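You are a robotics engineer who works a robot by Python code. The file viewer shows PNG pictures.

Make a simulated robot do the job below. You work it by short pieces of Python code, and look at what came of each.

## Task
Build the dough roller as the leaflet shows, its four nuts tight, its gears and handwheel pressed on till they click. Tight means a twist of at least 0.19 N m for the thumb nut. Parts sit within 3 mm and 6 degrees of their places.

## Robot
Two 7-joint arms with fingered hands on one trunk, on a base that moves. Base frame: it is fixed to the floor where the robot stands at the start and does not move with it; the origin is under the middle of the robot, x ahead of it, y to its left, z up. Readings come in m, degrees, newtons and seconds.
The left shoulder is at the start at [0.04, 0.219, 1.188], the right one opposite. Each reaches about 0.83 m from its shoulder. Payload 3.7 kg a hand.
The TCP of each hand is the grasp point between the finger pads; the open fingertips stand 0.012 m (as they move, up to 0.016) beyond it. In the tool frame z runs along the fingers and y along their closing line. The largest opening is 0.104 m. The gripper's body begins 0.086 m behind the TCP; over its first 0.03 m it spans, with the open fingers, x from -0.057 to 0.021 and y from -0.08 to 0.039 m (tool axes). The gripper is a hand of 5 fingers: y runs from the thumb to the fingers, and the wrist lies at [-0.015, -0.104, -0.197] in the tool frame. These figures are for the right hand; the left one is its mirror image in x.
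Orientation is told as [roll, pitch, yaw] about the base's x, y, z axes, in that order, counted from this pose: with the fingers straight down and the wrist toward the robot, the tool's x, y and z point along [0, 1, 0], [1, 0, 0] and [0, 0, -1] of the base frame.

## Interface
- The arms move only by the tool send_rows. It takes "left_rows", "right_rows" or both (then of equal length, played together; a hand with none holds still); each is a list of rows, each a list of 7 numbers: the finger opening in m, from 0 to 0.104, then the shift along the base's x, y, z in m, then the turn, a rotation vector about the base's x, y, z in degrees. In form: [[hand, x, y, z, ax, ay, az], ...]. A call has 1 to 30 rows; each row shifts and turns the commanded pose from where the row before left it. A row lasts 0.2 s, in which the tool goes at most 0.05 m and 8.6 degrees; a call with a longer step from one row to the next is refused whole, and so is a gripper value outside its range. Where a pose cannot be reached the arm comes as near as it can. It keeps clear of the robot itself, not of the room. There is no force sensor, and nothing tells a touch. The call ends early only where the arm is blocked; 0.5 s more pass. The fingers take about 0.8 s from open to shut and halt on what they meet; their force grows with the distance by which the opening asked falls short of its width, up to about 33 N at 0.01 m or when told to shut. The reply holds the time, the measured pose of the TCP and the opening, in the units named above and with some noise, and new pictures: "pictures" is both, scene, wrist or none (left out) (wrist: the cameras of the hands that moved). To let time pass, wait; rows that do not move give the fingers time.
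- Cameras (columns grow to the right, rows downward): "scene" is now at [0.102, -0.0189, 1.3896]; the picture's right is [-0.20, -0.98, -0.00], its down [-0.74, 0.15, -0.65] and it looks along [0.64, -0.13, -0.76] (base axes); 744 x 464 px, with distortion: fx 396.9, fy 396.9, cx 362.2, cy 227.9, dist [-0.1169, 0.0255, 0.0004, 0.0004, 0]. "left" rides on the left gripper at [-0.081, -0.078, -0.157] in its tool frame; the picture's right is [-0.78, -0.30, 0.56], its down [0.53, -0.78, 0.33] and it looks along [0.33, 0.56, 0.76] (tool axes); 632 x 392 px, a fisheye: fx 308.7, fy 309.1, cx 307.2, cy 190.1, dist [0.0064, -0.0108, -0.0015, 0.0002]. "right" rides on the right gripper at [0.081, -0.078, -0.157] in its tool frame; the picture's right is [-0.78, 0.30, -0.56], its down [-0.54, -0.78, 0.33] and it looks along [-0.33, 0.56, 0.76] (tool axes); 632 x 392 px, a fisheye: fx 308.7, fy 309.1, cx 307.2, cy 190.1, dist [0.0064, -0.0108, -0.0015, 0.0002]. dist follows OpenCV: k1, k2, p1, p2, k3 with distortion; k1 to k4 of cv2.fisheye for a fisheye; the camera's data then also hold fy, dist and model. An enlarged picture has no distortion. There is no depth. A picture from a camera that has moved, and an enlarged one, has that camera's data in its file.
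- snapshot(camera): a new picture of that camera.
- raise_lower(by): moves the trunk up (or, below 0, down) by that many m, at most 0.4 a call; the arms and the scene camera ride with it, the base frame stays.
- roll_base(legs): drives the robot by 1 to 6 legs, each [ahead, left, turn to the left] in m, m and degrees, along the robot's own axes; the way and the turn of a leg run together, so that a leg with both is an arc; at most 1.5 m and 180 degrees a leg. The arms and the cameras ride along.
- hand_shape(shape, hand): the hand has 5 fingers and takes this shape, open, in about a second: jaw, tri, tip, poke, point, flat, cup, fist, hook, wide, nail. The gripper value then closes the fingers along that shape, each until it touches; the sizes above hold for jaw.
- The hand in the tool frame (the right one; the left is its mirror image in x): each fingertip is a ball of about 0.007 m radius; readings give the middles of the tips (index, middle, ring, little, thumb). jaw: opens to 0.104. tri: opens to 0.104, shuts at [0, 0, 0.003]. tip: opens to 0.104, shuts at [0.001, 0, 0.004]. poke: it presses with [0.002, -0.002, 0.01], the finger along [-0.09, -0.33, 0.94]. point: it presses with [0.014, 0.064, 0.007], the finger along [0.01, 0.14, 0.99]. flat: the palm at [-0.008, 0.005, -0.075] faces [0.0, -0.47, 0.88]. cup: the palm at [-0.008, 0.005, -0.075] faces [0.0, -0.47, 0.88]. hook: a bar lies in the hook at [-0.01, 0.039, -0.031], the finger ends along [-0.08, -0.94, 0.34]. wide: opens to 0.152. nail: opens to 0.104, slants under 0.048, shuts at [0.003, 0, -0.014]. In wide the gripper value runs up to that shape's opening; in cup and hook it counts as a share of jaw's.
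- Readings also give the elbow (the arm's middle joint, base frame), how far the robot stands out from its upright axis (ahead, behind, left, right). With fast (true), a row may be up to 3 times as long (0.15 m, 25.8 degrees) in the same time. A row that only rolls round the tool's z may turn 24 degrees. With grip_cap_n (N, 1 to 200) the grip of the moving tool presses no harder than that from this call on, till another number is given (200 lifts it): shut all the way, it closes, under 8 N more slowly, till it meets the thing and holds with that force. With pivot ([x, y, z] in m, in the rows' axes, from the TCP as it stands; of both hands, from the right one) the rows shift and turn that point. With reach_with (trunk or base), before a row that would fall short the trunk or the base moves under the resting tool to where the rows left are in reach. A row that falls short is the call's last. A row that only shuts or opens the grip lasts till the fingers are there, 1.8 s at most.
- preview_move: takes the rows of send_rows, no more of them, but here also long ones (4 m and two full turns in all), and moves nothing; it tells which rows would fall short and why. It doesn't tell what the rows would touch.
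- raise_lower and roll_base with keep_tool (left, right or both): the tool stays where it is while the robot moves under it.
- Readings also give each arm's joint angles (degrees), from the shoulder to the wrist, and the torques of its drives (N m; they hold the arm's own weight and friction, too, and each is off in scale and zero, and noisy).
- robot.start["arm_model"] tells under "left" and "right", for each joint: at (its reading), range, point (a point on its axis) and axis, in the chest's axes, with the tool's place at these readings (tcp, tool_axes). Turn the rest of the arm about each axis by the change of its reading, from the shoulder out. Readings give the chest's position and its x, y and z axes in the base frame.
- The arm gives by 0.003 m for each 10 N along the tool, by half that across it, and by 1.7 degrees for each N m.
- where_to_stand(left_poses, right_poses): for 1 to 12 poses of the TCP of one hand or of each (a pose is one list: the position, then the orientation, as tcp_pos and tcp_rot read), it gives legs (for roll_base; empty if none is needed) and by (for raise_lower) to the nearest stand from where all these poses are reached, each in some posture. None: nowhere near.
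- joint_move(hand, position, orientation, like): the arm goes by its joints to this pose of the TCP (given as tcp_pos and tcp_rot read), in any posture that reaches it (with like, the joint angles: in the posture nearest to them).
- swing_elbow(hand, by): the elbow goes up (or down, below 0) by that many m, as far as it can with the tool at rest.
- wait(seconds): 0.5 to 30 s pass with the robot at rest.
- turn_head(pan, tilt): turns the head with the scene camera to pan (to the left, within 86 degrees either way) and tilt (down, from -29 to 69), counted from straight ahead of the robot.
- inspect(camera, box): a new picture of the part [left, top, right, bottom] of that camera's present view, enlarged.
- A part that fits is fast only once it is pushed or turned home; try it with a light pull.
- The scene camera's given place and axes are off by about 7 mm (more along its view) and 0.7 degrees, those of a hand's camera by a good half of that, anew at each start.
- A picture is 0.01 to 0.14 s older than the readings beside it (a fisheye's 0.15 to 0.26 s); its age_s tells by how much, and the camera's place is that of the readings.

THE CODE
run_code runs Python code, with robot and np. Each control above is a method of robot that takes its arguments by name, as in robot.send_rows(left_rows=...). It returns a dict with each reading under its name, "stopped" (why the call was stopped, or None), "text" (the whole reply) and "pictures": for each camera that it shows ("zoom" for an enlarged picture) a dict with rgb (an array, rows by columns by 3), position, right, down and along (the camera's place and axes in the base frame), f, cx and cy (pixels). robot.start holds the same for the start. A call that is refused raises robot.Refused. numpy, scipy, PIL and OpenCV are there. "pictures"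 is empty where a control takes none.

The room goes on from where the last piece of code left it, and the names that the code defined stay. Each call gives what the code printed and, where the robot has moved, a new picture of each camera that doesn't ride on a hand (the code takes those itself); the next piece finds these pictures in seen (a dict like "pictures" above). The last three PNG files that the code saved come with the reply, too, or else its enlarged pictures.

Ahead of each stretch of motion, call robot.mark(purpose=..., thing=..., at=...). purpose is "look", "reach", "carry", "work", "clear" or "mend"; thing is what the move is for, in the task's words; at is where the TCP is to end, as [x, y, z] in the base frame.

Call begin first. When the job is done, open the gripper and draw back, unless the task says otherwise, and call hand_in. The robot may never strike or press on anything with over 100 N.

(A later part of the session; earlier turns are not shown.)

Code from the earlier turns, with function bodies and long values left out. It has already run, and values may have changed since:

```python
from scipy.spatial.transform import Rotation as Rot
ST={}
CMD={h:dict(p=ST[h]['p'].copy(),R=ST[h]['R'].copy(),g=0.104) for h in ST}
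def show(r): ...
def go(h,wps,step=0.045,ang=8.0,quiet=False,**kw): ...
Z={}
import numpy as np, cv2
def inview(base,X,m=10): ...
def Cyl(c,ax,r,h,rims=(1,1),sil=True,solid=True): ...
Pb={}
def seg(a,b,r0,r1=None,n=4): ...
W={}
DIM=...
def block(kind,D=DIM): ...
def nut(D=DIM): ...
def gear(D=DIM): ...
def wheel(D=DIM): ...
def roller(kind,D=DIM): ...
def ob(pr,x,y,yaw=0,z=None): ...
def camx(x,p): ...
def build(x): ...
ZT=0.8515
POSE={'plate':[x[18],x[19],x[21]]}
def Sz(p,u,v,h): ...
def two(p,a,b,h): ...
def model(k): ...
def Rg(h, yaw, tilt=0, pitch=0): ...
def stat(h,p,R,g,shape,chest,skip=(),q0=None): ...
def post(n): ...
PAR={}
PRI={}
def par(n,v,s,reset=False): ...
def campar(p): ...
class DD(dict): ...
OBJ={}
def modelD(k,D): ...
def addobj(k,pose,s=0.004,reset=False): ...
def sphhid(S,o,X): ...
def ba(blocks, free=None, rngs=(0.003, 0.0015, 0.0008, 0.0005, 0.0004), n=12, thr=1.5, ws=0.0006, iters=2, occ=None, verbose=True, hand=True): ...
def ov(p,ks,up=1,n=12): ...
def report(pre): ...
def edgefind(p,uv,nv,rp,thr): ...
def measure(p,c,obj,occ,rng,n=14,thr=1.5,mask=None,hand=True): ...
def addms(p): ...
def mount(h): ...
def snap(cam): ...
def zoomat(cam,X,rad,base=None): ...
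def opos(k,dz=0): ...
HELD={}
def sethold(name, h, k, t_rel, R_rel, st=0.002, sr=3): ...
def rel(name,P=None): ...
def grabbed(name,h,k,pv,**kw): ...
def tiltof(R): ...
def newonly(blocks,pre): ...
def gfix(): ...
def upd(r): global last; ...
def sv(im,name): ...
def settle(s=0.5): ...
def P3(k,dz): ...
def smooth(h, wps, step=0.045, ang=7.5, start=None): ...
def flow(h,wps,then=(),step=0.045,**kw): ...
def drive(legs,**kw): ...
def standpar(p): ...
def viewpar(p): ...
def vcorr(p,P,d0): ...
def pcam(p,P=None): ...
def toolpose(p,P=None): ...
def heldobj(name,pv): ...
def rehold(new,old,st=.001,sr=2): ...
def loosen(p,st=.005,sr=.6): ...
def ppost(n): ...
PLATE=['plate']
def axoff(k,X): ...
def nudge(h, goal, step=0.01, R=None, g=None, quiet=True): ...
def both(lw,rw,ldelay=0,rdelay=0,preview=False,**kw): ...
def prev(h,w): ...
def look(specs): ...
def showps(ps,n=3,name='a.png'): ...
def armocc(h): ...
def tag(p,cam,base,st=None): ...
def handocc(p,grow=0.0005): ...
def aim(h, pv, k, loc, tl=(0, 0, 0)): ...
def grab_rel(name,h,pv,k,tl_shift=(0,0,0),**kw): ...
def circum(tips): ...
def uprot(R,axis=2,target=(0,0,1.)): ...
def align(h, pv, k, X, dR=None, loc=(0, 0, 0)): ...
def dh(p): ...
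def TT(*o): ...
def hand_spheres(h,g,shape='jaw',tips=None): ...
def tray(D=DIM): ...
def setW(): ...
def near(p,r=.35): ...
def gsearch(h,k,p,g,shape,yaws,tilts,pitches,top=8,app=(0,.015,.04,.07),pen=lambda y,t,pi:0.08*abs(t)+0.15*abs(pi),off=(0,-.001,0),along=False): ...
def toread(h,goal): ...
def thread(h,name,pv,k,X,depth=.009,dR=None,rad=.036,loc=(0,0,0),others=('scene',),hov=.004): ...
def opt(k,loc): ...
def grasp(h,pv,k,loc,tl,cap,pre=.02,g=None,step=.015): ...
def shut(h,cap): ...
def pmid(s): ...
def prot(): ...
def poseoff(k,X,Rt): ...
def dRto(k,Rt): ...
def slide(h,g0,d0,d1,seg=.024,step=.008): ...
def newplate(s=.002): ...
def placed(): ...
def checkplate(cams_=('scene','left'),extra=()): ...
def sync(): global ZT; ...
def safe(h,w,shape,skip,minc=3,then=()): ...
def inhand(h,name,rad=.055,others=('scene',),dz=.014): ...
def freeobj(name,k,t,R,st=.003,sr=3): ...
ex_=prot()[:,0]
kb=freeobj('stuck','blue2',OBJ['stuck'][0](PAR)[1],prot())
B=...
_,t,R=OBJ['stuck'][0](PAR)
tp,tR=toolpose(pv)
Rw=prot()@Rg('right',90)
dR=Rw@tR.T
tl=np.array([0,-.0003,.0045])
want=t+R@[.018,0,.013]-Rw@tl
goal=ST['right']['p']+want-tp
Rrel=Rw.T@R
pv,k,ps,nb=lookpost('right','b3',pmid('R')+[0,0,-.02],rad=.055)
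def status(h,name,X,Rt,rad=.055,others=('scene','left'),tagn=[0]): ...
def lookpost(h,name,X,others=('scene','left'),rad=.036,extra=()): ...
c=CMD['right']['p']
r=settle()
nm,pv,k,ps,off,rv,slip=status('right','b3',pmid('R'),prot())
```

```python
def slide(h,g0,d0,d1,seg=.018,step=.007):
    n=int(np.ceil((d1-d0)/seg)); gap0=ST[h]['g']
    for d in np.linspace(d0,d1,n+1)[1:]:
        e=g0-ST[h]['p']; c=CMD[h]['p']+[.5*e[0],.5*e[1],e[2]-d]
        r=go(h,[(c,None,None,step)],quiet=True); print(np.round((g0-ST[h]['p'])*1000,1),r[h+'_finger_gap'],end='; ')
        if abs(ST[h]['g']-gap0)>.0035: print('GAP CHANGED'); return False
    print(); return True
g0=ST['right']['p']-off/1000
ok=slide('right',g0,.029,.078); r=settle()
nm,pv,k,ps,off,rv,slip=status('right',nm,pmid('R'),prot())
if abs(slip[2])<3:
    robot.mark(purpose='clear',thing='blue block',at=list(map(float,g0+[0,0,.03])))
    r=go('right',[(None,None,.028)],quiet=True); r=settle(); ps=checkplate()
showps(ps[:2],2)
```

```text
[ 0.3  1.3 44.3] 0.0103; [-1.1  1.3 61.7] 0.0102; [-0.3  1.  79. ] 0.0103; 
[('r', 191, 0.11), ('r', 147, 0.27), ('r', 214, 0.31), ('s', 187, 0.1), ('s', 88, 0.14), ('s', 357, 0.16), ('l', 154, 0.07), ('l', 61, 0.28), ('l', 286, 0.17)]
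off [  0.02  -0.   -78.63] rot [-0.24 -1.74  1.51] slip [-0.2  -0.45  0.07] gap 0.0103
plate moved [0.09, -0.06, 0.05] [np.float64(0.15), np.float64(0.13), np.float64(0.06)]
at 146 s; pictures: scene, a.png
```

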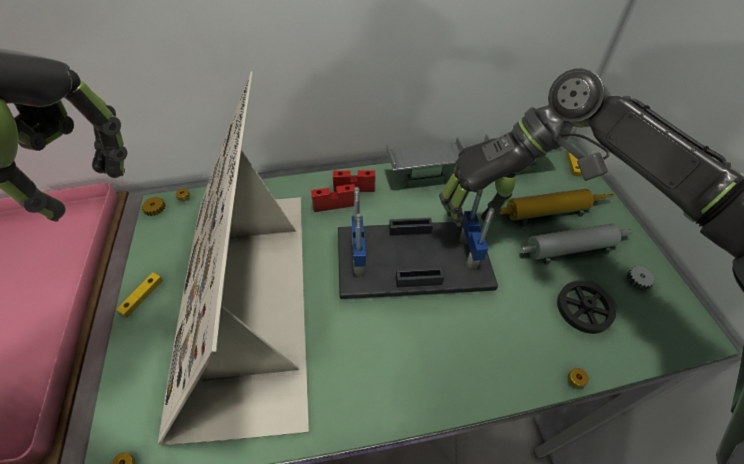

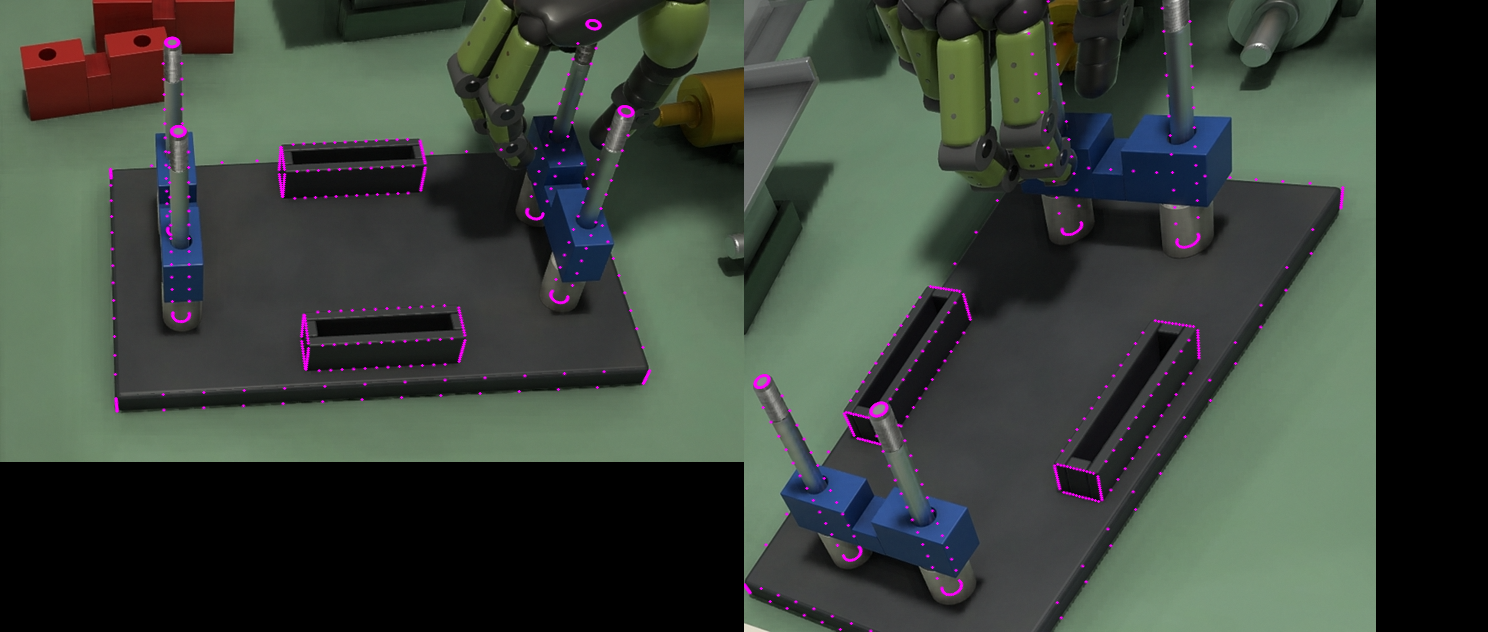

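```python
DIM.update(ra=.006,yl=.103,y1=.104,rg=.005,y2=.121,rw=.0036,y3=.141,y2s=.120,rc=.0085,yc=.0815)
def roller(kind,D=DIM):
    def c(a,b,r,rims): return Cyl([0,(a+b)/2,0],1,r,abs(b-a)/2,rims=rims)
    l=D['rl']; e=D['y2'] if kind=='G' else D['y2s']
    P=[Cyl([0,0,0],1,D['rr'],l-.0005),c(D['yc'],D['yl'],D['ra'],(0,1)),c(-D['yc'],-D['y1'],D['ra'],(1,0)),c(-D['y1'],-e,D['rg'],(1,0)),Cyl([0,0,0],1,D['rc'],D['yc'],sil=False)]
    if kind=='G': P.append(c(-D['y2'],-D['y3'],D['rw'],(1,0)))
    return P
for k_ in('ra','yl','y1','rg','y2','rw','y3','y2s','rc','yc'): par('d.'+k_,DIM[k_],.0008 if k_[0]=='r' else .002,True)
PRI['d.rz']=(.020,.0005)
for k_ in('rollG','rollS'): addobj(k_,POSE[k_],.004,True)
setW()
p_=opt('rollG',[0,-.002,0.0015]); R_=Rg('right',POSE['rollG'][2])
w=[(CMD['right']['p']+[0,0,.09],None,None),((0.655,-0.33,1.05),Rg('right',50),.04),(p_+[0,.01,.10],R_,.056),(p_+[0,0,.06],None,.056)]
safe('right',w,'tri',['blue2','rollG','table'],then=[(p_,None,.054)])
robot.mark(purpose='reach',thing='gold roller',at=list(map(float,p_)))
flow('right',w,quiet=True); r=settle()
B,ps,nb=look([('right',opos('rollG')+[0,.07,0],.045,['rollG']),('right',opos('rollG')+[0,-.11,0],.06,['rollG']),('right',opos('rollS')+[0,.07,0],.045,['rollS']),('scene',opos('rollG')+[-.04,.06,0],.06,['rollG','rollS']),('scene',opos('rollG')+[-.04,-.1,0],.06,['rollG','rollS']),('scene',opos(PLATE[0],.04),.1,[PLATE[0]]),('right',opos(PLATE[0],.04)+[0,-.07,0],.08,[PLATE[0]])])
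for p in ps: p['occ']=placed()
nb+=[(Z['s_roll'],'rollG'),(Z['s_roll'],'rollS'),(Pb['r_roll'],'rollG'),(Pb['r_roll'],'rollS')]
ba(nb,free=newonly(nb[:-4],['roll']+['d.'+q for q in('ra','yl','y1','rg','y2','rw','y3','rc','yc','rl','rr','rz')]),rngs=(.005,.003,.002,.0008,.0005)); report(['roll','d.r','d.y']); sync(); showps(ps[:6],3)
```

```text
right n 30 ikerr 0.000 q [ 55.  71. -66.  84.  71. -44.  16.] elbow [ 0.29 -0.49  1.13] [(7, 'plate', 'ring', 0), (23, 'rollS', 'thumb', 29), (32, 'tray2', 'middle', 29), (51, 'spF', 'thumbtip', 0), (60, 'spR', 'indextip', 0)]
[('rollG', 'right', 108, 0.15), ('rollG', 'right', 4, 0.22), ('rollS', 'right', 71, 0.48), ('rollG', 'scene', 134, 0.13), ('rollS', 'scene', 105, 0.14), ('rollG', 'scene', 144, 0.05), ('rollS', 'scene', 92, 0.1), ('plate3', 'scene', 479, 0.17), ('plate3', 'right', 103, 0.31), ('rollG', 'scene', 288, 0.15), ('rollS', 'scene', 226, 0.16), ('rollG', 'right', 250, 0.26), ('rollS', 'right', 131, 0.23)]
{'d.r': (4.07, 0.0), 'd.red': (40.79, 0.0), 'd.yel': (11.6, 0.0), 'd.rr': (20.11, 0.06), 'd.rl': (79.98, 0.1), 'd.rz': (19.29, 0.17), 'rollG.x': (684.82, 0.19), 'rollG.y': (-441.42, 0.14), 'rollG.a': (-0.45, 0.04), 'rollS.x': (594.41, 0.17), 'rollS.y': (-440.98, 0.16), 'rollS.a': (-0.55, 0.05), 'd.ra': (5.98, 0.05), 'd.yl': (101.86, 0.13), 'd.y1': (104.3, 0.19), 'd.rg': (4.4, 0.08), 'd.y2': (121.7, 0.23), 'd.rw': (3.09, 0.1), 'd.y3': (139.98, 0.27), 'd.y2s': (118.63, 0.24), 'd.rc': (8.77, 0.14), 'd.yc': (81.54, 0.13)}
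at 151 s; pictures: scene, a.png
```

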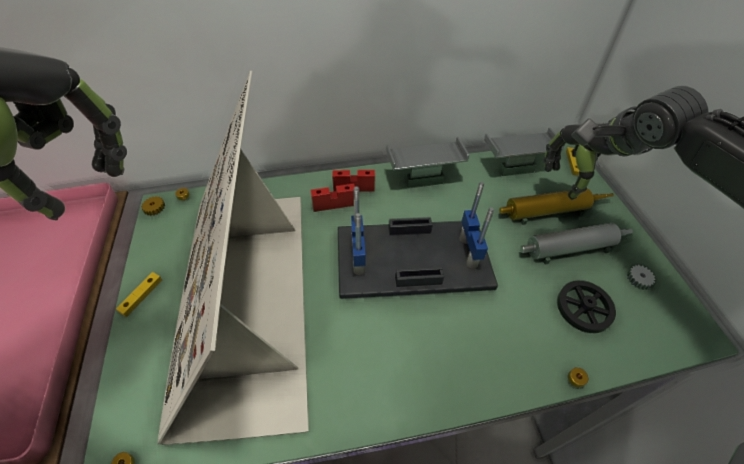

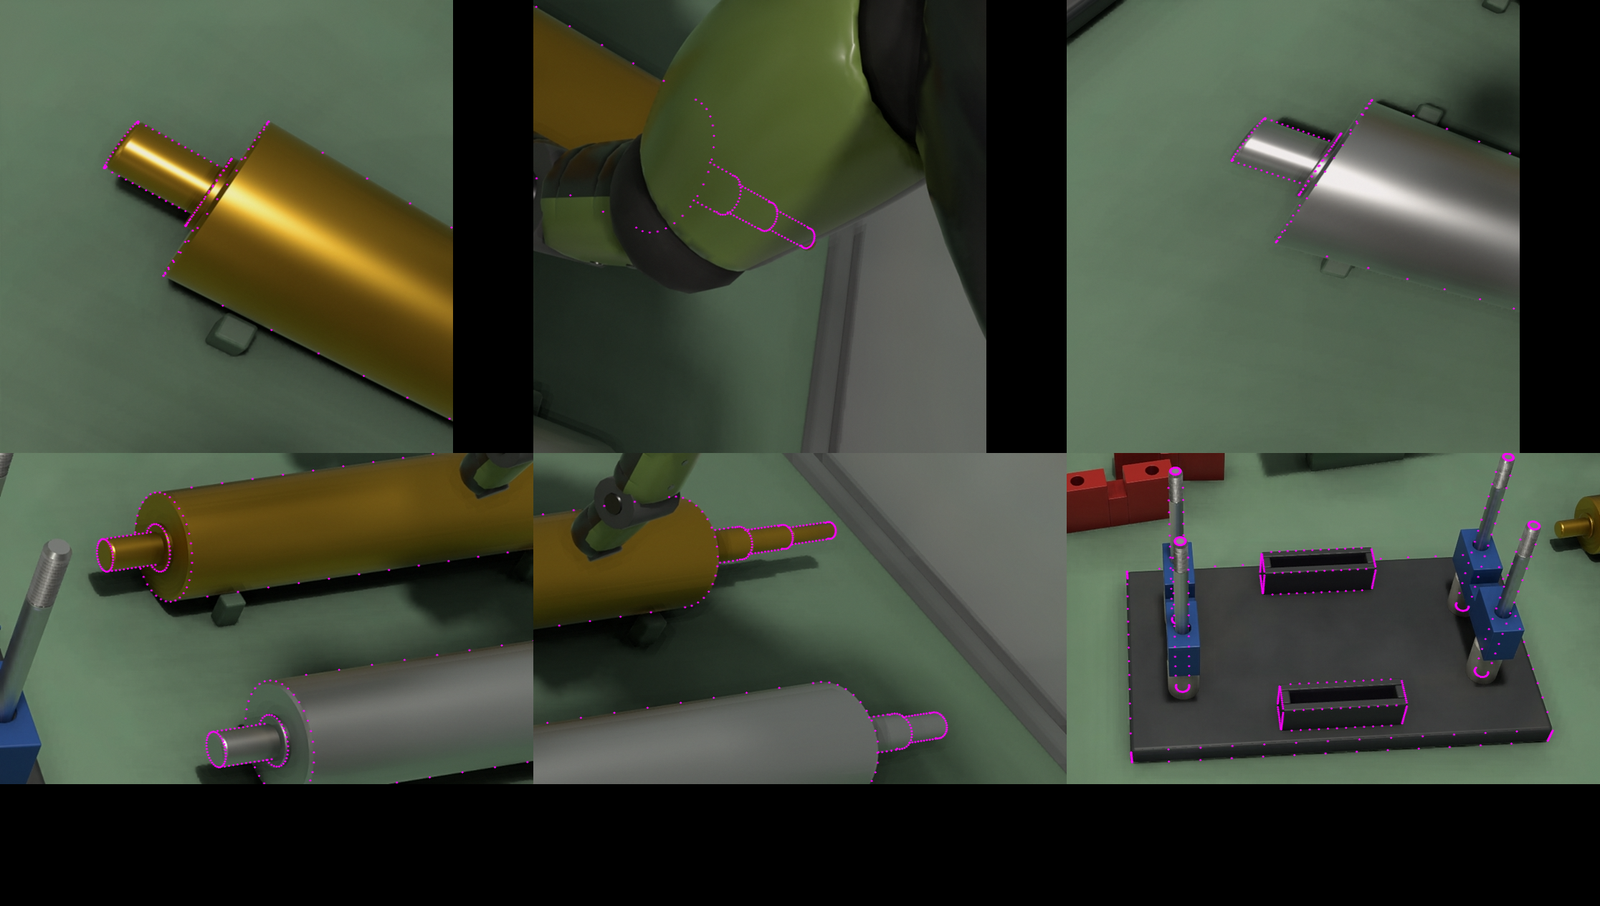

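```python
t_,R_=grasp('right',B['right'],'rollG',[0,-.002,-.0035],[0,0,.0045],12,pre=.025,g=.052)
seatG=(pmid('L')+pmid('R'))/2; seatG[2]=ZT+DIM['T']+.030+.028-.013+.006
robot.mark(purpose='carry',thing='gold roller',at=list(map(float,seatG)))
r=shut('right',30); sethold('rg','right','rollG',t_,R_,.002,3)
go('right',[(CMD['right']['p']+[0,0,.006],None,None,.006),(CMD['right']['p']+[0,0,.026],None,None,.01)],quiet=True); r=settle(); print(r['right_fingertips'],r['right_joint torques'])
def rolllook(name,h='right'):
    pv=snap(h); k=heldobj(name,pv); _,t,R=OBJ[k][0](PAR); oc=placed()+[W['board']]; ps=[];nb=[]; sb=snap('scene'); lb=snap('left')
    for cam,b,y,rad in((h,pv,.075,.05),('scene',sb,.075,.045),('scene',sb,-.095,.05),('left',lb,.07,.06),('left',lb,-.09,.06)):
        X=t+R@[0,y,0]
        if not inview(b,X,5): continue
        p=zoomat(cam,X,rad,b); p['ks']=[k,PLATE[0]]; p['occ']=oc; ps.append(p); nb+=[(p,k),(p,PLATE[0])]
    for cam,b in((h,pv),('scene',sb),('left',lb)):
        if not inview(b,opos(PLATE[0],.04),5): continue
        p=zoomat(cam,opos(PLATE[0],.04)+([0,.05,0] if cam==h else [0,0,0]),.11,b); p['occ']=oc+[OBJ[k][0](PAR)]; nb.append((p,PLATE[0]))
    ba(nb,free=newonly(nb,[name+'.']),rngs=(.005,.004,.002,.0008),verbose=False); print([(s[0][:2],s[1][0],s[2],s[3]) for s in ba.stats])
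    print('in hand',rel(name)[0]*1000,np.degrees([PAR[f'{name}.r{i}'] for i in range(3)]),'gap',ST[h]['g']); return pv,k,ps
pv,k,ps=rolllook('rg'); showps(ps[:3],3)
```

```text
grasp err [ 2.5581 -0.3523  1.7354]
tips [[0.0079, 0.0221, 0.0041], [-0.0095, 0.0217, 0.0044], [-0.025, -0.0069, -0.0574], [-0.0374, -0.0083, -0.0635], [0.0005, -0.0267, 0.0033]] 0.0334
[[0.0095, 0.0204, 0.0041], [-0.0085, 0.0223, 0.0036], [-0.0253, -0.0051, -0.0657], [-0.037, -0.0058, -0.0704], [-0.0007, -0.0262, 0.0031]] [13.6, 7.22, 8.45, 0.21, -0.21, 1.1, 0.15]
[('rg', 'r', 115, 0.18), ('pl', 'r', 0, 0), ('rg', 's', 125, 0.09), ('pl', 's', 62, 0.19), ('rg', 's', 144, 0.11), ('pl', 's', 0, 0), ('pl', 's', 494, 0.18), ('pl', 'l', 384, 0.19)]
in hand [ 2.5619 -1.9032  4.12  ] [-0.3828 -0.      0.9961] gap 0.0274
at 156 s; pictures: scene, a.png
```

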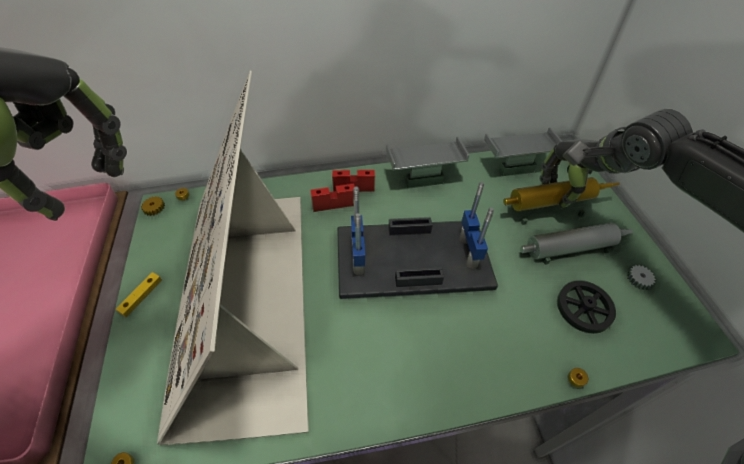

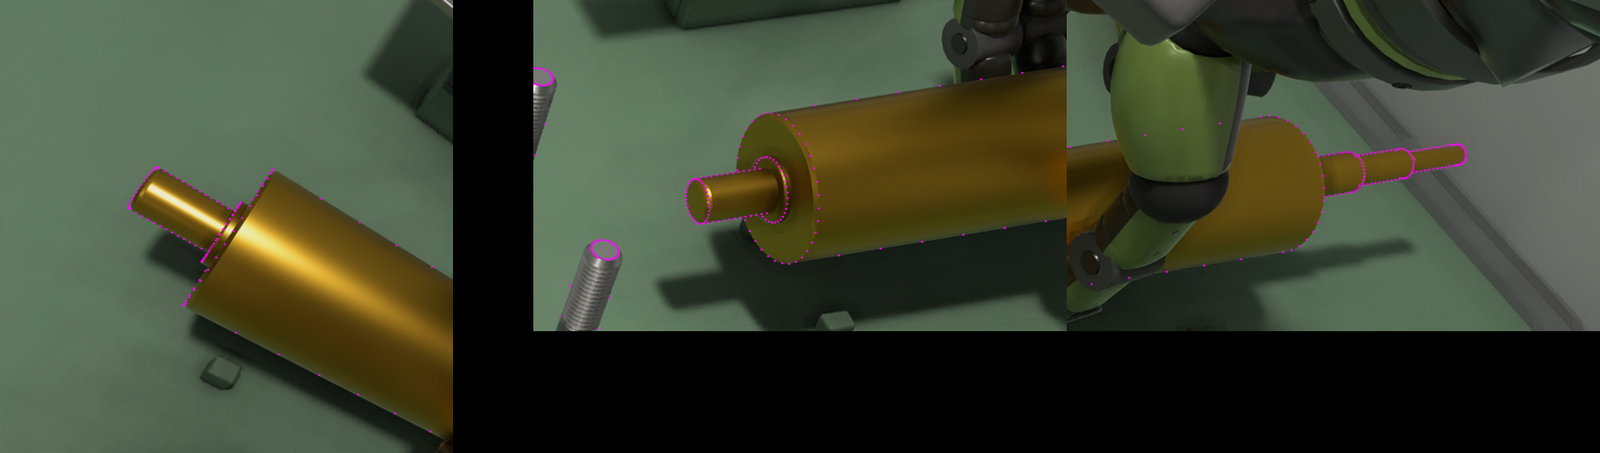

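```python
r=settle(1.0); print(r['right_fingertips']); rehold('rg2','rg'); pv,k,ps=rolllook('rg2'); print((rel('rg2')[0]-rel('rg')[0])*1000)
```

```text
[[0.0095, 0.0204, 0.0041], [-0.0085, 0.0223, 0.0036], [-0.0253, -0.0051, -0.0657], [-0.037, -0.0058, -0.0704], [-0.0007, -0.0262, 0.0031]]
[('rg', 'r', 116, 0.17), ('pl', 'r', 0, 0), ('rg', 's', 123, 0.11), ('pl', 's', 69, 0.18), ('rg', 's', 143, 0.11), ('pl', 's', 0, 0), ('pl', 's', 493, 0.17), ('pl', 'l', 384, 0.18)]
in hand [ 2.5596 -1.9253  4.3921] [-0.0235 -0.     -0.0709] gap 0.0274
[-0.0023 -0.0222  0.2721]
at 157 s; pictures: scene, 584_zoom.png, 585_zoom.png, 586_zoom.png
```

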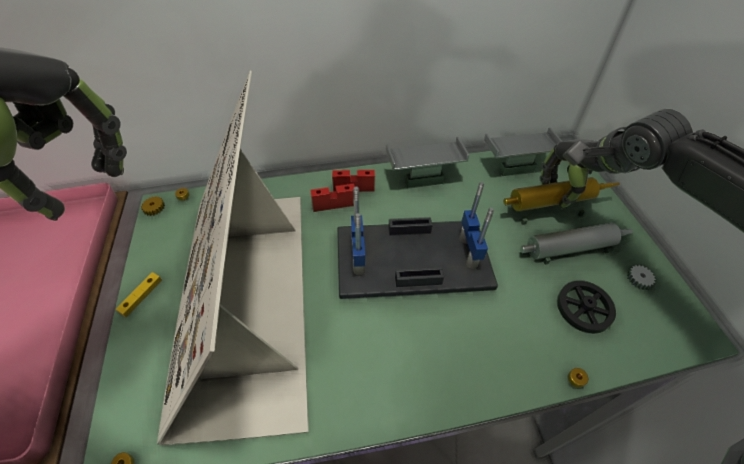

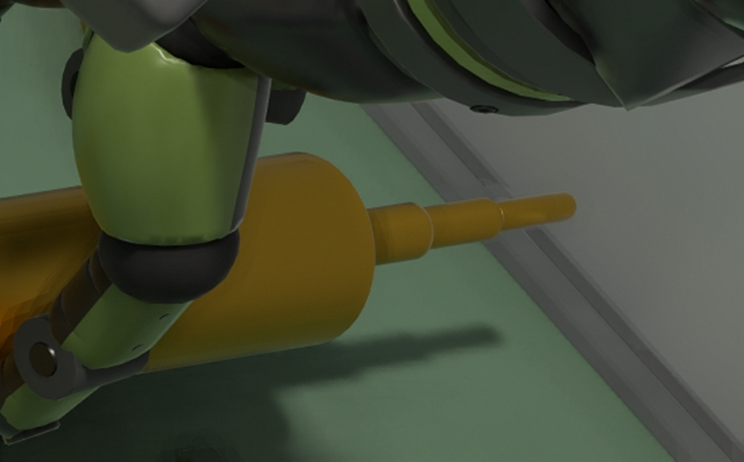

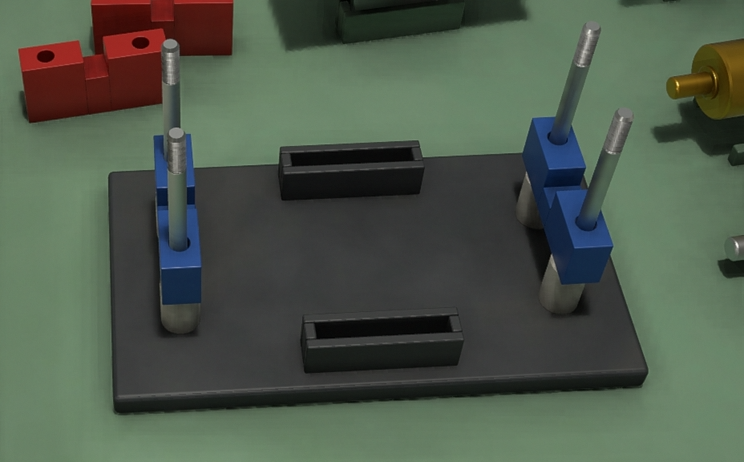

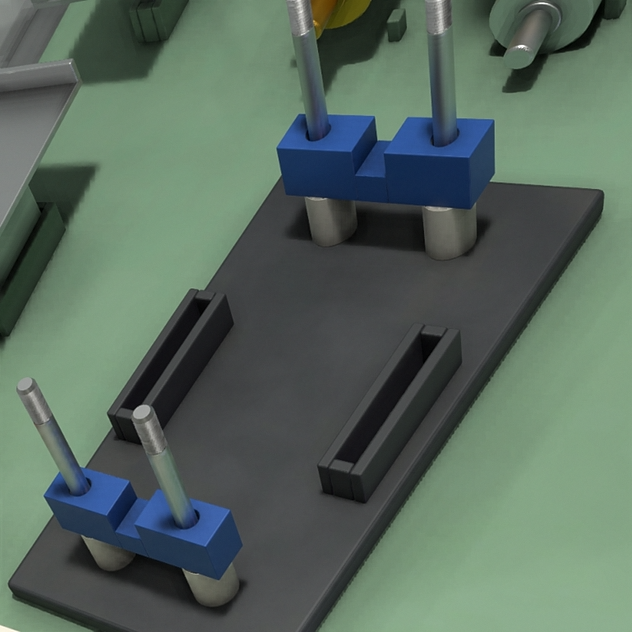

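```python
robot.mark(purpose='mend',thing='gold roller',at=list(map(float,opt('rollG',[0,-.002,-.003]))))
_,t0_,R0o=OBJ['rollG'][0](PAR); Rh=OBJ[k][0](PAR)[2]
p0,R0_,g0=align('right',pv,k,t0_,dR=uprot(Rh,1,R0o[:,1])); print((g0-ST['right']['p'])*1000)
go('right',[(p0+[0,0,.006],R0_,None,.01),(p0+[0,0,-.0003],None,None,.004)],quiet=True)
go('right',[(None,None,.05)],quiet=True)
r=settle(); addobj('rollG',POSE['rollG'],.003,True)
B,ps,nb=look([('right',opos('rollG')+[0,.07,0],.045,['rollG']),('right',opos('rollS')+[0,.07,0],.045,['rollS']),('scene',opos('rollG')+[-.04,.06,0],.06,['rollG','rollS']),('scene',opos('rollG')+[-.04,-.1,0],.06,['rollG','rollS'])])
ba(nb,free=newonly(nb,['rollG']),rngs=(.004,.002,.0008)); report(['rollG'])
goal=aim('right',B['right'],'rollG',[0,-.002,-.0075],[0,-.001,.0045]); print((goal-ST['right']['p'])*1000)
go('right',[(toread('right',goal),None,None,.004)],quiet=True); r=settle(); print((goal-ST['right']['p'])*1000)
tp,tR=toolpose(B['right']); Rrel=tR.T@OBJ['rollG'][0](PAR)[2]; sethold('rg3','right','rollG',np.array([0,-.002,.0045])-Rrel@[0,-.002,-.0075],Rrel,.002,3)
robot.mark(purpose='carry',thing='gold roller',at=list(map(float,seatG)))
r=shut('right',30)
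go('right',[(CMD['right']['p']+[0,0,.006],None,None,.006),(CMD['right']['p']+[0,0,.026],None,None,.01)],quiet=True); r=settle(); print(r['right_fingertips'])
pv,k,ps=rolllook('rg3'); showps(ps[:3],3)
```

```text
[  0.1883   0.6774 -25.9091]
[('rollG', 'right', 107, 0.12), ('rollS', 'right', 88, 0.24), ('rollG', 'scene', 128, 0.12), ('rollS', 'scene', 110, 0.13), ('rollG', 'scene', 142, 0.08), ('rollS', 'scene', 87, 0.08)]
{'rollG.x': (685.0, 0.13), 'rollG.y': (-442.26, 0.13), 'rollG.a': (-1.48, 0.06)}
[-1.8438 -0.4293 -5.1475]
[-0.9438  0.4707  0.3525]
tips [[0.0085, 0.0212, 0.0045], [-0.0072, 0.0217, 0.0037], [-0.0252, -0.005, -0.0653], [-0.0371, -0.0073, -0.0691], [0.0007, -0.0217, 0.0019]] 0.026
[[0.0085, 0.0212, 0.0045], [-0.0072, 0.0217, 0.0037], [-0.0253, -0.0038, -0.0659], [-0.0363, -0.0059, -0.0712], [0.0007, -0.0217, 0.0019]]
[('rg', 'r', 110, 0.15), ('pl', 'r', 0, 0), ('rg', 's', 126, 0.11), ('pl', 's', 79, 0.17), ('rg', 's', 121, 0.1), ('pl', 's', 0, 0), ('pl', 's', 493, 0.17), ('pl', 'l', 383, 0.18)]
in hand [ 2.6781  0.9211 -4.4704] [-0.7458 -0.      1.1238] gap 0.026
at 166 s; pictures: scene, a.png
```

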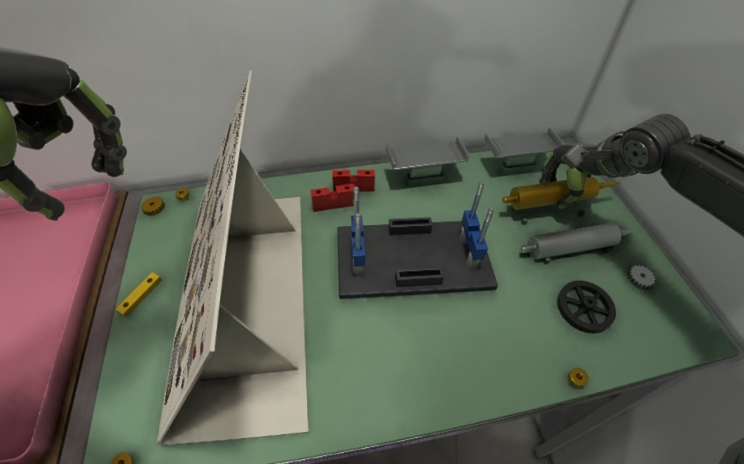

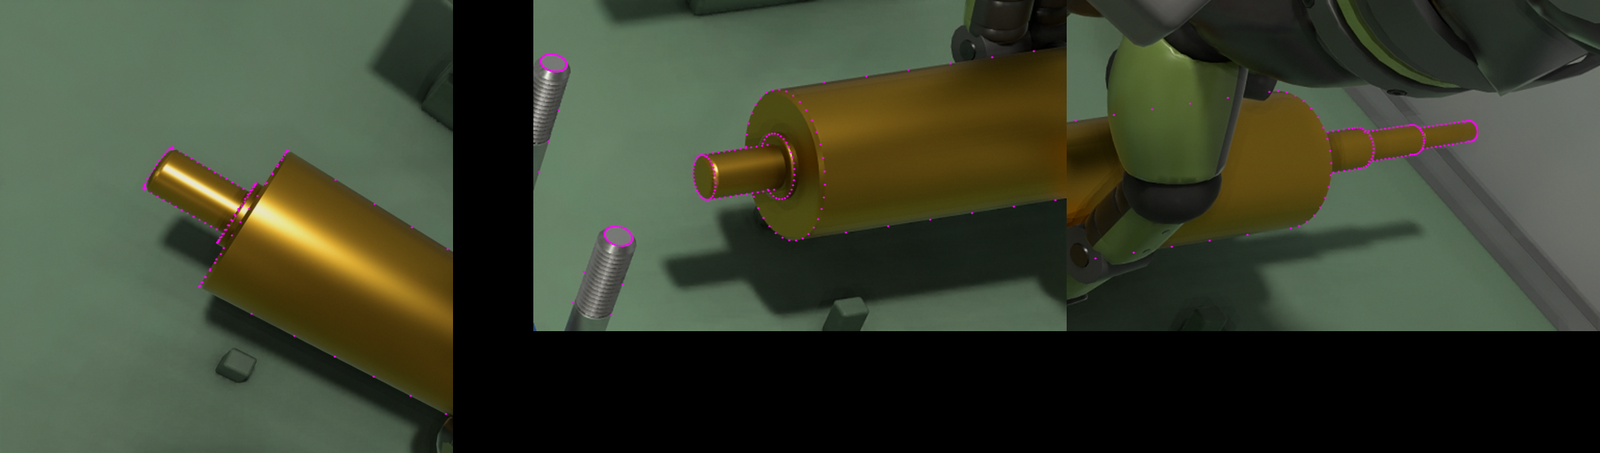

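```python
HOLD={'left':None,'right':None}
def body(h,p,R,g,shape,pts=None):
    S,N=hand_spheres(h,g,shape); N=list(N)
    if HOLD[h] is not None: S=np.vstack([S,HOLD[h]]); N+=['held']*len(HOLD[h])
    X=S[:,:3]@R.T+p; r=S[:,3]
    if pts is not None:
        A=np.array(seg(pts[5],pts[4],.045,.045,6)+seg(pts[4],pts[3],.047,.065,3)+seg(pts[3],pts[1],.068,.06,6)); X=np.vstack([X,A[:,:3]]); r=np.concatenate([r,A[:,3]]); N+=['forearm']*9+['upper']*6
    return X,r,N
def sethspheres(h,name):
    t,R=rel(name); k=HELD[name]['k']
    if k.startswith('roll'): S=seg([0,-.062,0],[0,.062,0],.021,n=9)+seg([0,.08,0],[0,.098,0],.006,n=3)+seg([0,-.08,0],[0,-.136 if k[4]=='G' else -.115,0],.006,n=6)
    elif k[:3] in('red','blu','yel'):
        hh=DIM[k[:3] if k[:3]!='blu' else 'blue']; S=seg([-.033,0,.006],[.033,0,.006],.009,n=7)+seg([-.033,0,hh-.006],[.033,0,hh-.006],.009,n=7)
    elif k.startswith('nut'): S=[[0,0,.008,.012]]
    elif k.startswith('gear'): S=[[.016*np.cos(a),.016*np.sin(a),.005,.006] for a in np.arange(10)*.628]
    elif k.startswith('wheel'): S=[[.038*np.cos(a),.038*np.sin(a),.006,.007] for a in np.arange(20)*.314]
    elif k.startswith('tray'): S=[[x,y,.004,.005] for x in(-.025,0,.025) for y in np.linspace(-.068,.068,9)]+[[DIM['to'],y,z,.004] for y in(-.027,0,.027) for z in(-.015,-.03,-.051)]
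    S=np.array(S,float); S[:,:3]=S[:,:3]@R.T+t; HOLD[h]=S
sethspheres('right','rg3'); t_,R_=rel('rg3')
R2=Rg('right',POSE['plate'][2]); R2=uprot(R2@R_,1,prot()[:,1])@R2; tgt=seatG+[0,0,.034]-R2@t_; c=CMD['right']['p']
w=[(np.array([c[0]-.005,c[1]+.01,1.02]),None,None),((0.66,-0.36,1.05),None,None),(np.array([tgt[0]+.003,tgt[1]-.03,1.045]),R2,None),(np.array([tgt[0],tgt[1],1.005]),None,None)]
safe('right',w,'tri',['rollG','table'],minc=2,then=[(tgt,None,None,.02)])
flow('right',w,then=[(tgt,None,None,.02)],step=.04,quiet=True); r=settle()
def rolloff(k,X):
    _,t,R=OBJ[k][0](PAR); a=prot().T@R[:,1]; return prot().T@(t-X)*1000,np.degrees([-a[0],a[2]])
rehold('rg4','rg3',.002,2); pv,k,ps=rolllook('rg4'); print('offset in plate axes, yaw/tilt',rolloff(k,seatG)); showps(ps,3)
```

```text
right n 22 ikerr 0.000 q [ 67.  50. -71. 122.  42. -89.  76.] elbow [ 0.4  -0.43  1.11] [(14, 'blue1', 'held', 21), (14, 'blue2', 'held', 21), (15, 'plate', 'held', 20), (42, 'spM', 'held', 21), (42, 'spR', 'held', 21)]
[('rg', 'r', 83, 0.26), ('pl', 'r', 103, 0.38), ('rg', 's', 121, 0.16), ('pl', 's', 80, 0.2), ('rg', 's', 67, 0.08), ('pl', 's', 17, 0.13), ('rg', 'l', 121, 0.2), ('pl', 'l', 99, 0.22), ('rg', 'l', 17, 0.12), ('pl', 'l', 11, 0.63), ('pl', 'r', 270, 0.35), ('pl', 's', 266, 0.19), ('pl', 'l', 265, 0.22)]
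in hand [ 3.1426 -0.2795 -7.066 ] [-0.3811 -0.     -1.6374] gap 0.0256
offset in plate axes, yaw/tilt (array([-0.4779,  3.6129, 38.2894]), array([-1.8323, -0.6291]))
at 170 s; pictures: scene, a.png
```

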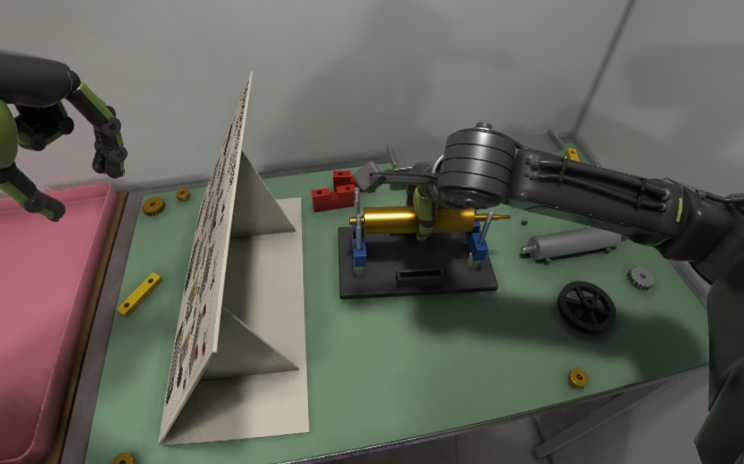

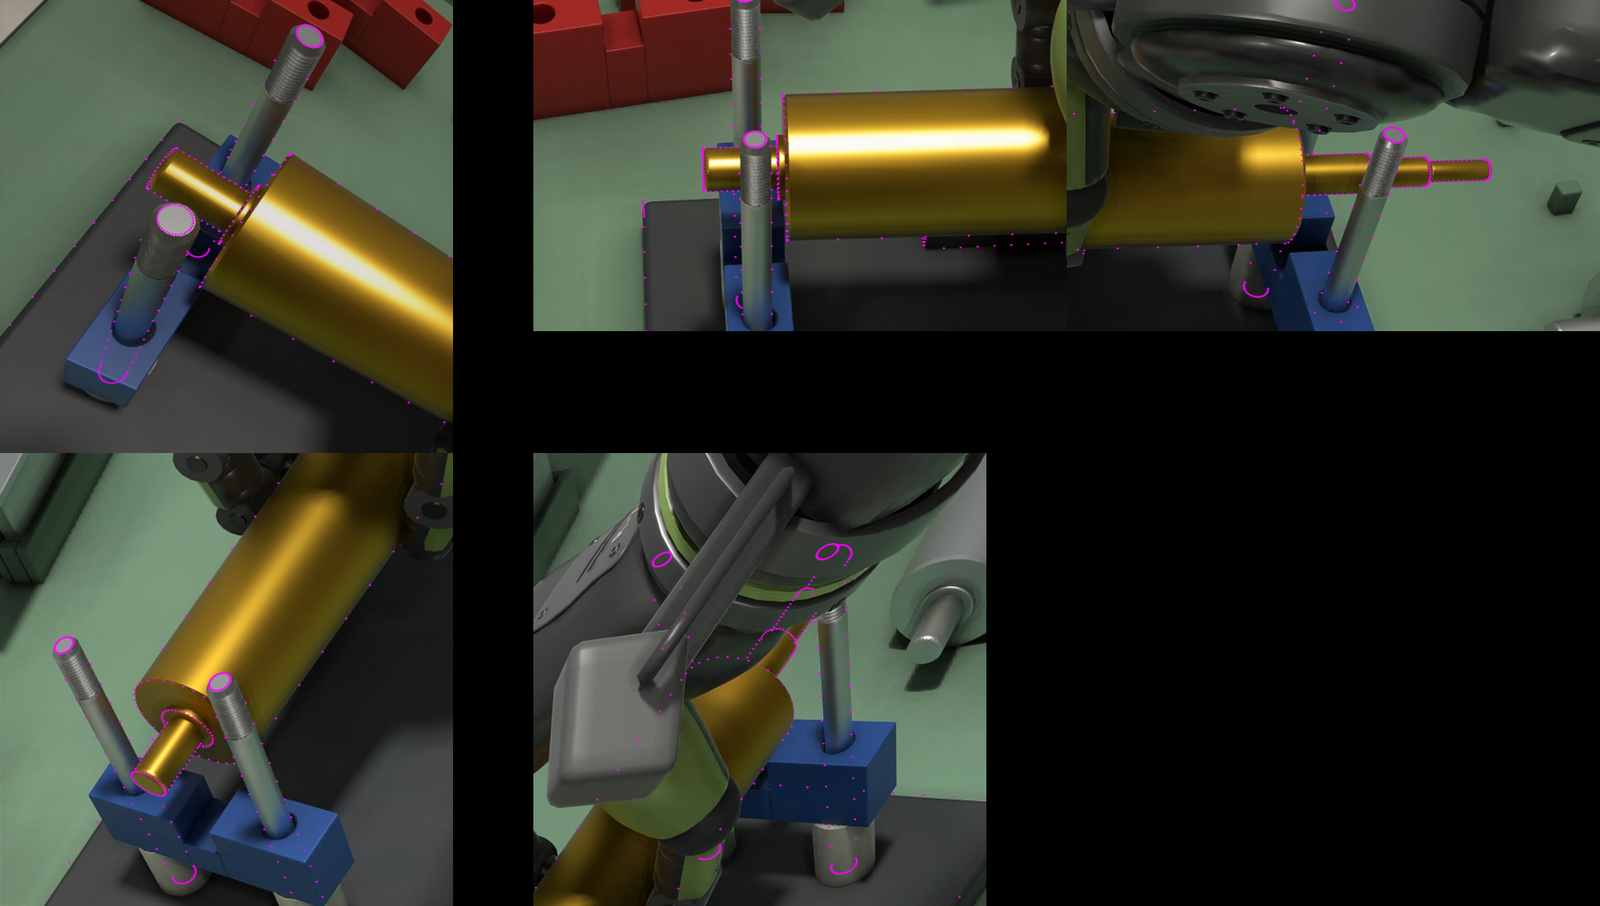

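```python
def fitplaced(keys,ps,extra_occ=()):
    nb=[]
    for q in keys:
        _,t,R=W[q]; freeobj('p_'+q,q,t,R,.001,1.0)
        for i in(0,1): PRI[f'p_{q}.r{i}']=(0,np.radians(.3))
    for p in ps:
        p2=dict(p); p2['occ']=[W[q] for q in W if q in POSE and len(POSE[q])>3 and q not in keys]+[W['board'],W['plate']]+list(extra_occ)
        nb+=[(p2,'p_'+q) for q in keys]
    ba(nb,free=lambda m:m.startswith('p_'),rngs=(.002,.001,.0006),verbose=False); print([(s[0],s[1][0],s[2],s[3]) for s in ba.stats if s[2]])
    o=opos(PLATE[0])
    for q in keys:
        _,t,R=OBJ['p_'+q][0](PAR); print(q,(prot().T@(t-o)*1000).round(2),np.degrees(Rot.from_matrix(R@prot().T).as_rotvec()).round(2),'sd',[round(ba.sd[f'p_{q}.t{i}']*1000,2) for i in range(3)])
fitplaced(['blue1','blue2'],ps,[OBJ[k][0](PAR)]); print(PAR['d.a'],PAR['d.T'],PAR['d.nd'],PAR['d.nw'])
tL,tR_=opos('p_blue1'),opos('p_blue2'); seatG=(tL+tR_)/2+[0,0,DIM['blue']-DIM['nd']+.006]; ax=(tL-tR_)/np.linalg.norm(tL-tR_); ax[2]=0
p0,R0_,g0=align('right',pv,k,seatG,dR=uprot(OBJ[k][0](PAR)[2],1,ax))
go('right',[(p0+[0,0,.031],R0_,None,.006),(p0+[0,0,.018],None,None,.007)],quiet=True); r=settle()
rehold('rg5','rg4',.001,1.5); pv,k,ps=rolllook('rg5'); print('offset in plate axes, yaw/tilt',rolloff(k,seatG)); showps(ps[:3],3)
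```

```text
[('p_blue1', 'r', 146, 0.28), ('p_blue1', 's', 87, 0.16), ('p_blue2', 's', 86, 0.09), ('p_blue1', 'l', 201, 0.1), ('p_blue2', 'l', 112, 0.09)]
blue1 [ 0.36 91.88 43.44] [ 0.05 -0.16  0.22] sd [np.float64(0.12), np.float64(0.09), np.float64(0.17)]
blue2 [  0.17 -92.73  44.  ] [-0.04 -0.09  0.31] sd [np.float64(0.17), np.float64(0.21), np.float64(0.29)]
0.09246922607883803 0.013813457708215961 0.013107814233737136 0.006635555867683354
[('rg', 'r', 78, 0.13), ('pl', 'r', 77, 0.24), ('rg', 's', 117, 0.25), ('pl', 's', 73, 0.21), ('rg', 's', 35, 0.08), ('pl', 's', 10, 0.22), ('rg', 'l', 112, 0.16), ('pl', 'l', 147, 0.19), ('rg', 'l', 15, 0.04), ('pl', 'l', 9, 0.29), ('pl', 'r', 290, 0.37), ('pl', 's', 278, 0.23), ('pl', 'l', 285, 0.23)]
in hand [ 3.0371 -0.3955 -7.4168] [ 0.2891 -0.      1.1508] gap 0.0258
offset in plate axes, yaw/tilt (array([-0.5957, -1.3474, 18.0814]), array([1.127 , 0.6222]))
at 172 s; pictures: scene, a.png
```

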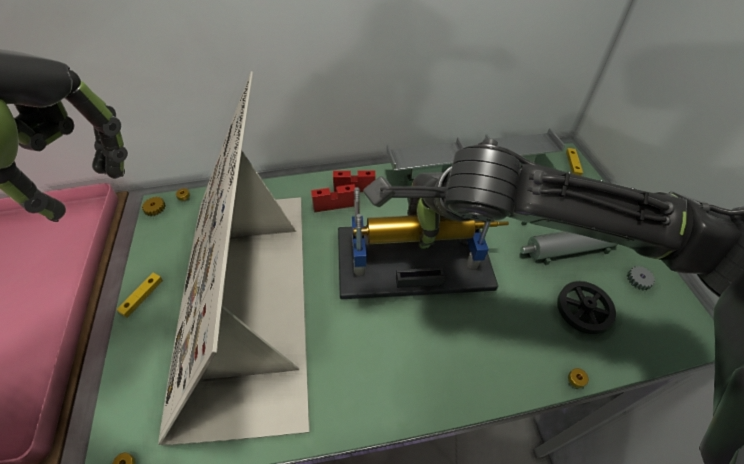

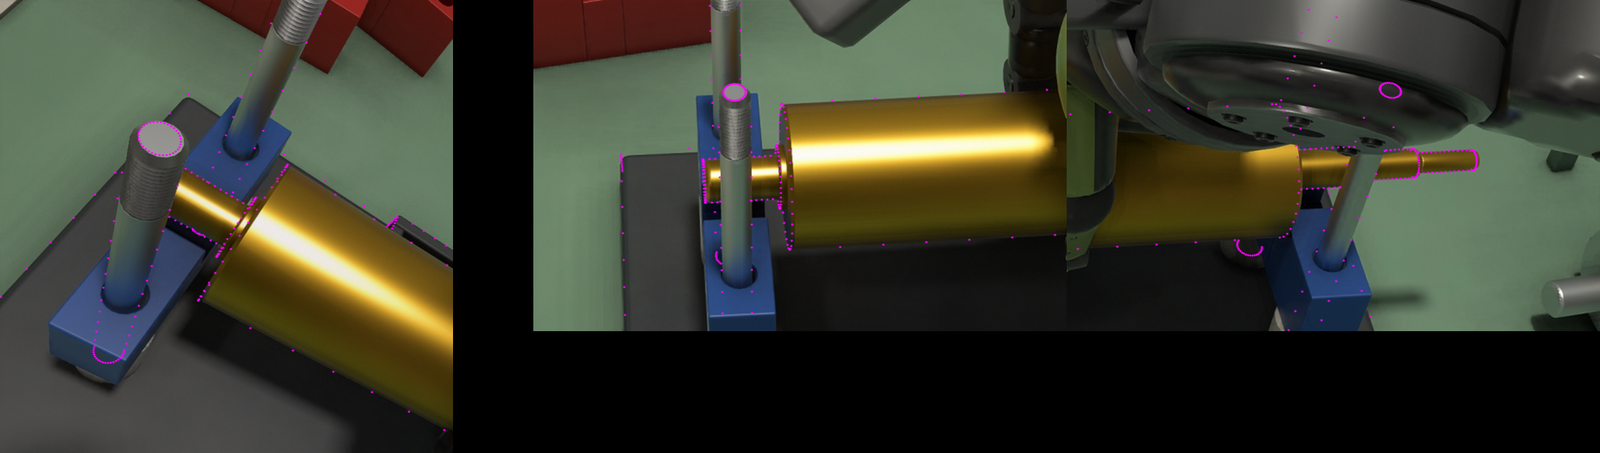

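```python
Rh=OBJ[k][0](PAR)[2]; dR=Rot.from_rotvec(.7*Rot.from_matrix(uprot(Rh,1,ax)).as_rotvec()).as_matrix()
p0,R0_,g0=align('right',pv,k,seatG,dR=dR)
go('right',[(p0+[0,0,.016],R0_,None,.004),(p0+[0,0,.001],None,None,.004)],quiet=True); r=settle(); print((g0-ST['right']['p'])*1000)
rehold('rg6','rg5',.001,1.5); pv,k,ps=rolllook('rg6'); o_=rolloff(k,seatG); print('offset in plate axes, yaw/tilt',o_); showps(ps[:4],2)
```

```text
[ 1.1192 -0.9005 -0.3598]
[('rg', 'r', 67, 0.16), ('pl', 'r', 84, 0.15), ('rg', 's', 112, 0.12), ('pl', 's', 69, 0.2), ('rg', 's', 11, 0.07), ('pl', 's', 5, 0.17), ('rg', 'l', 90, 0.2), ('pl', 'l', 160, 0.21), ('rg', 'l', 9, 0.06), ('pl', 'l', 5, 0.5), ('pl', 'r', 312, 0.33), ('pl', 's', 270, 0.23), ('pl', 'l', 302, 0.24)]
in hand [ 2.9457 -0.6242 -7.8139] [ 0.0207 -0.     -0.3938] gap 0.0259
offset in plate axes, yaw/tilt (array([-0.0546,  0.362 ,  1.414 ]), array([0.1733, 0.1107]))
at 174 s; pictures: scene, a.png
```

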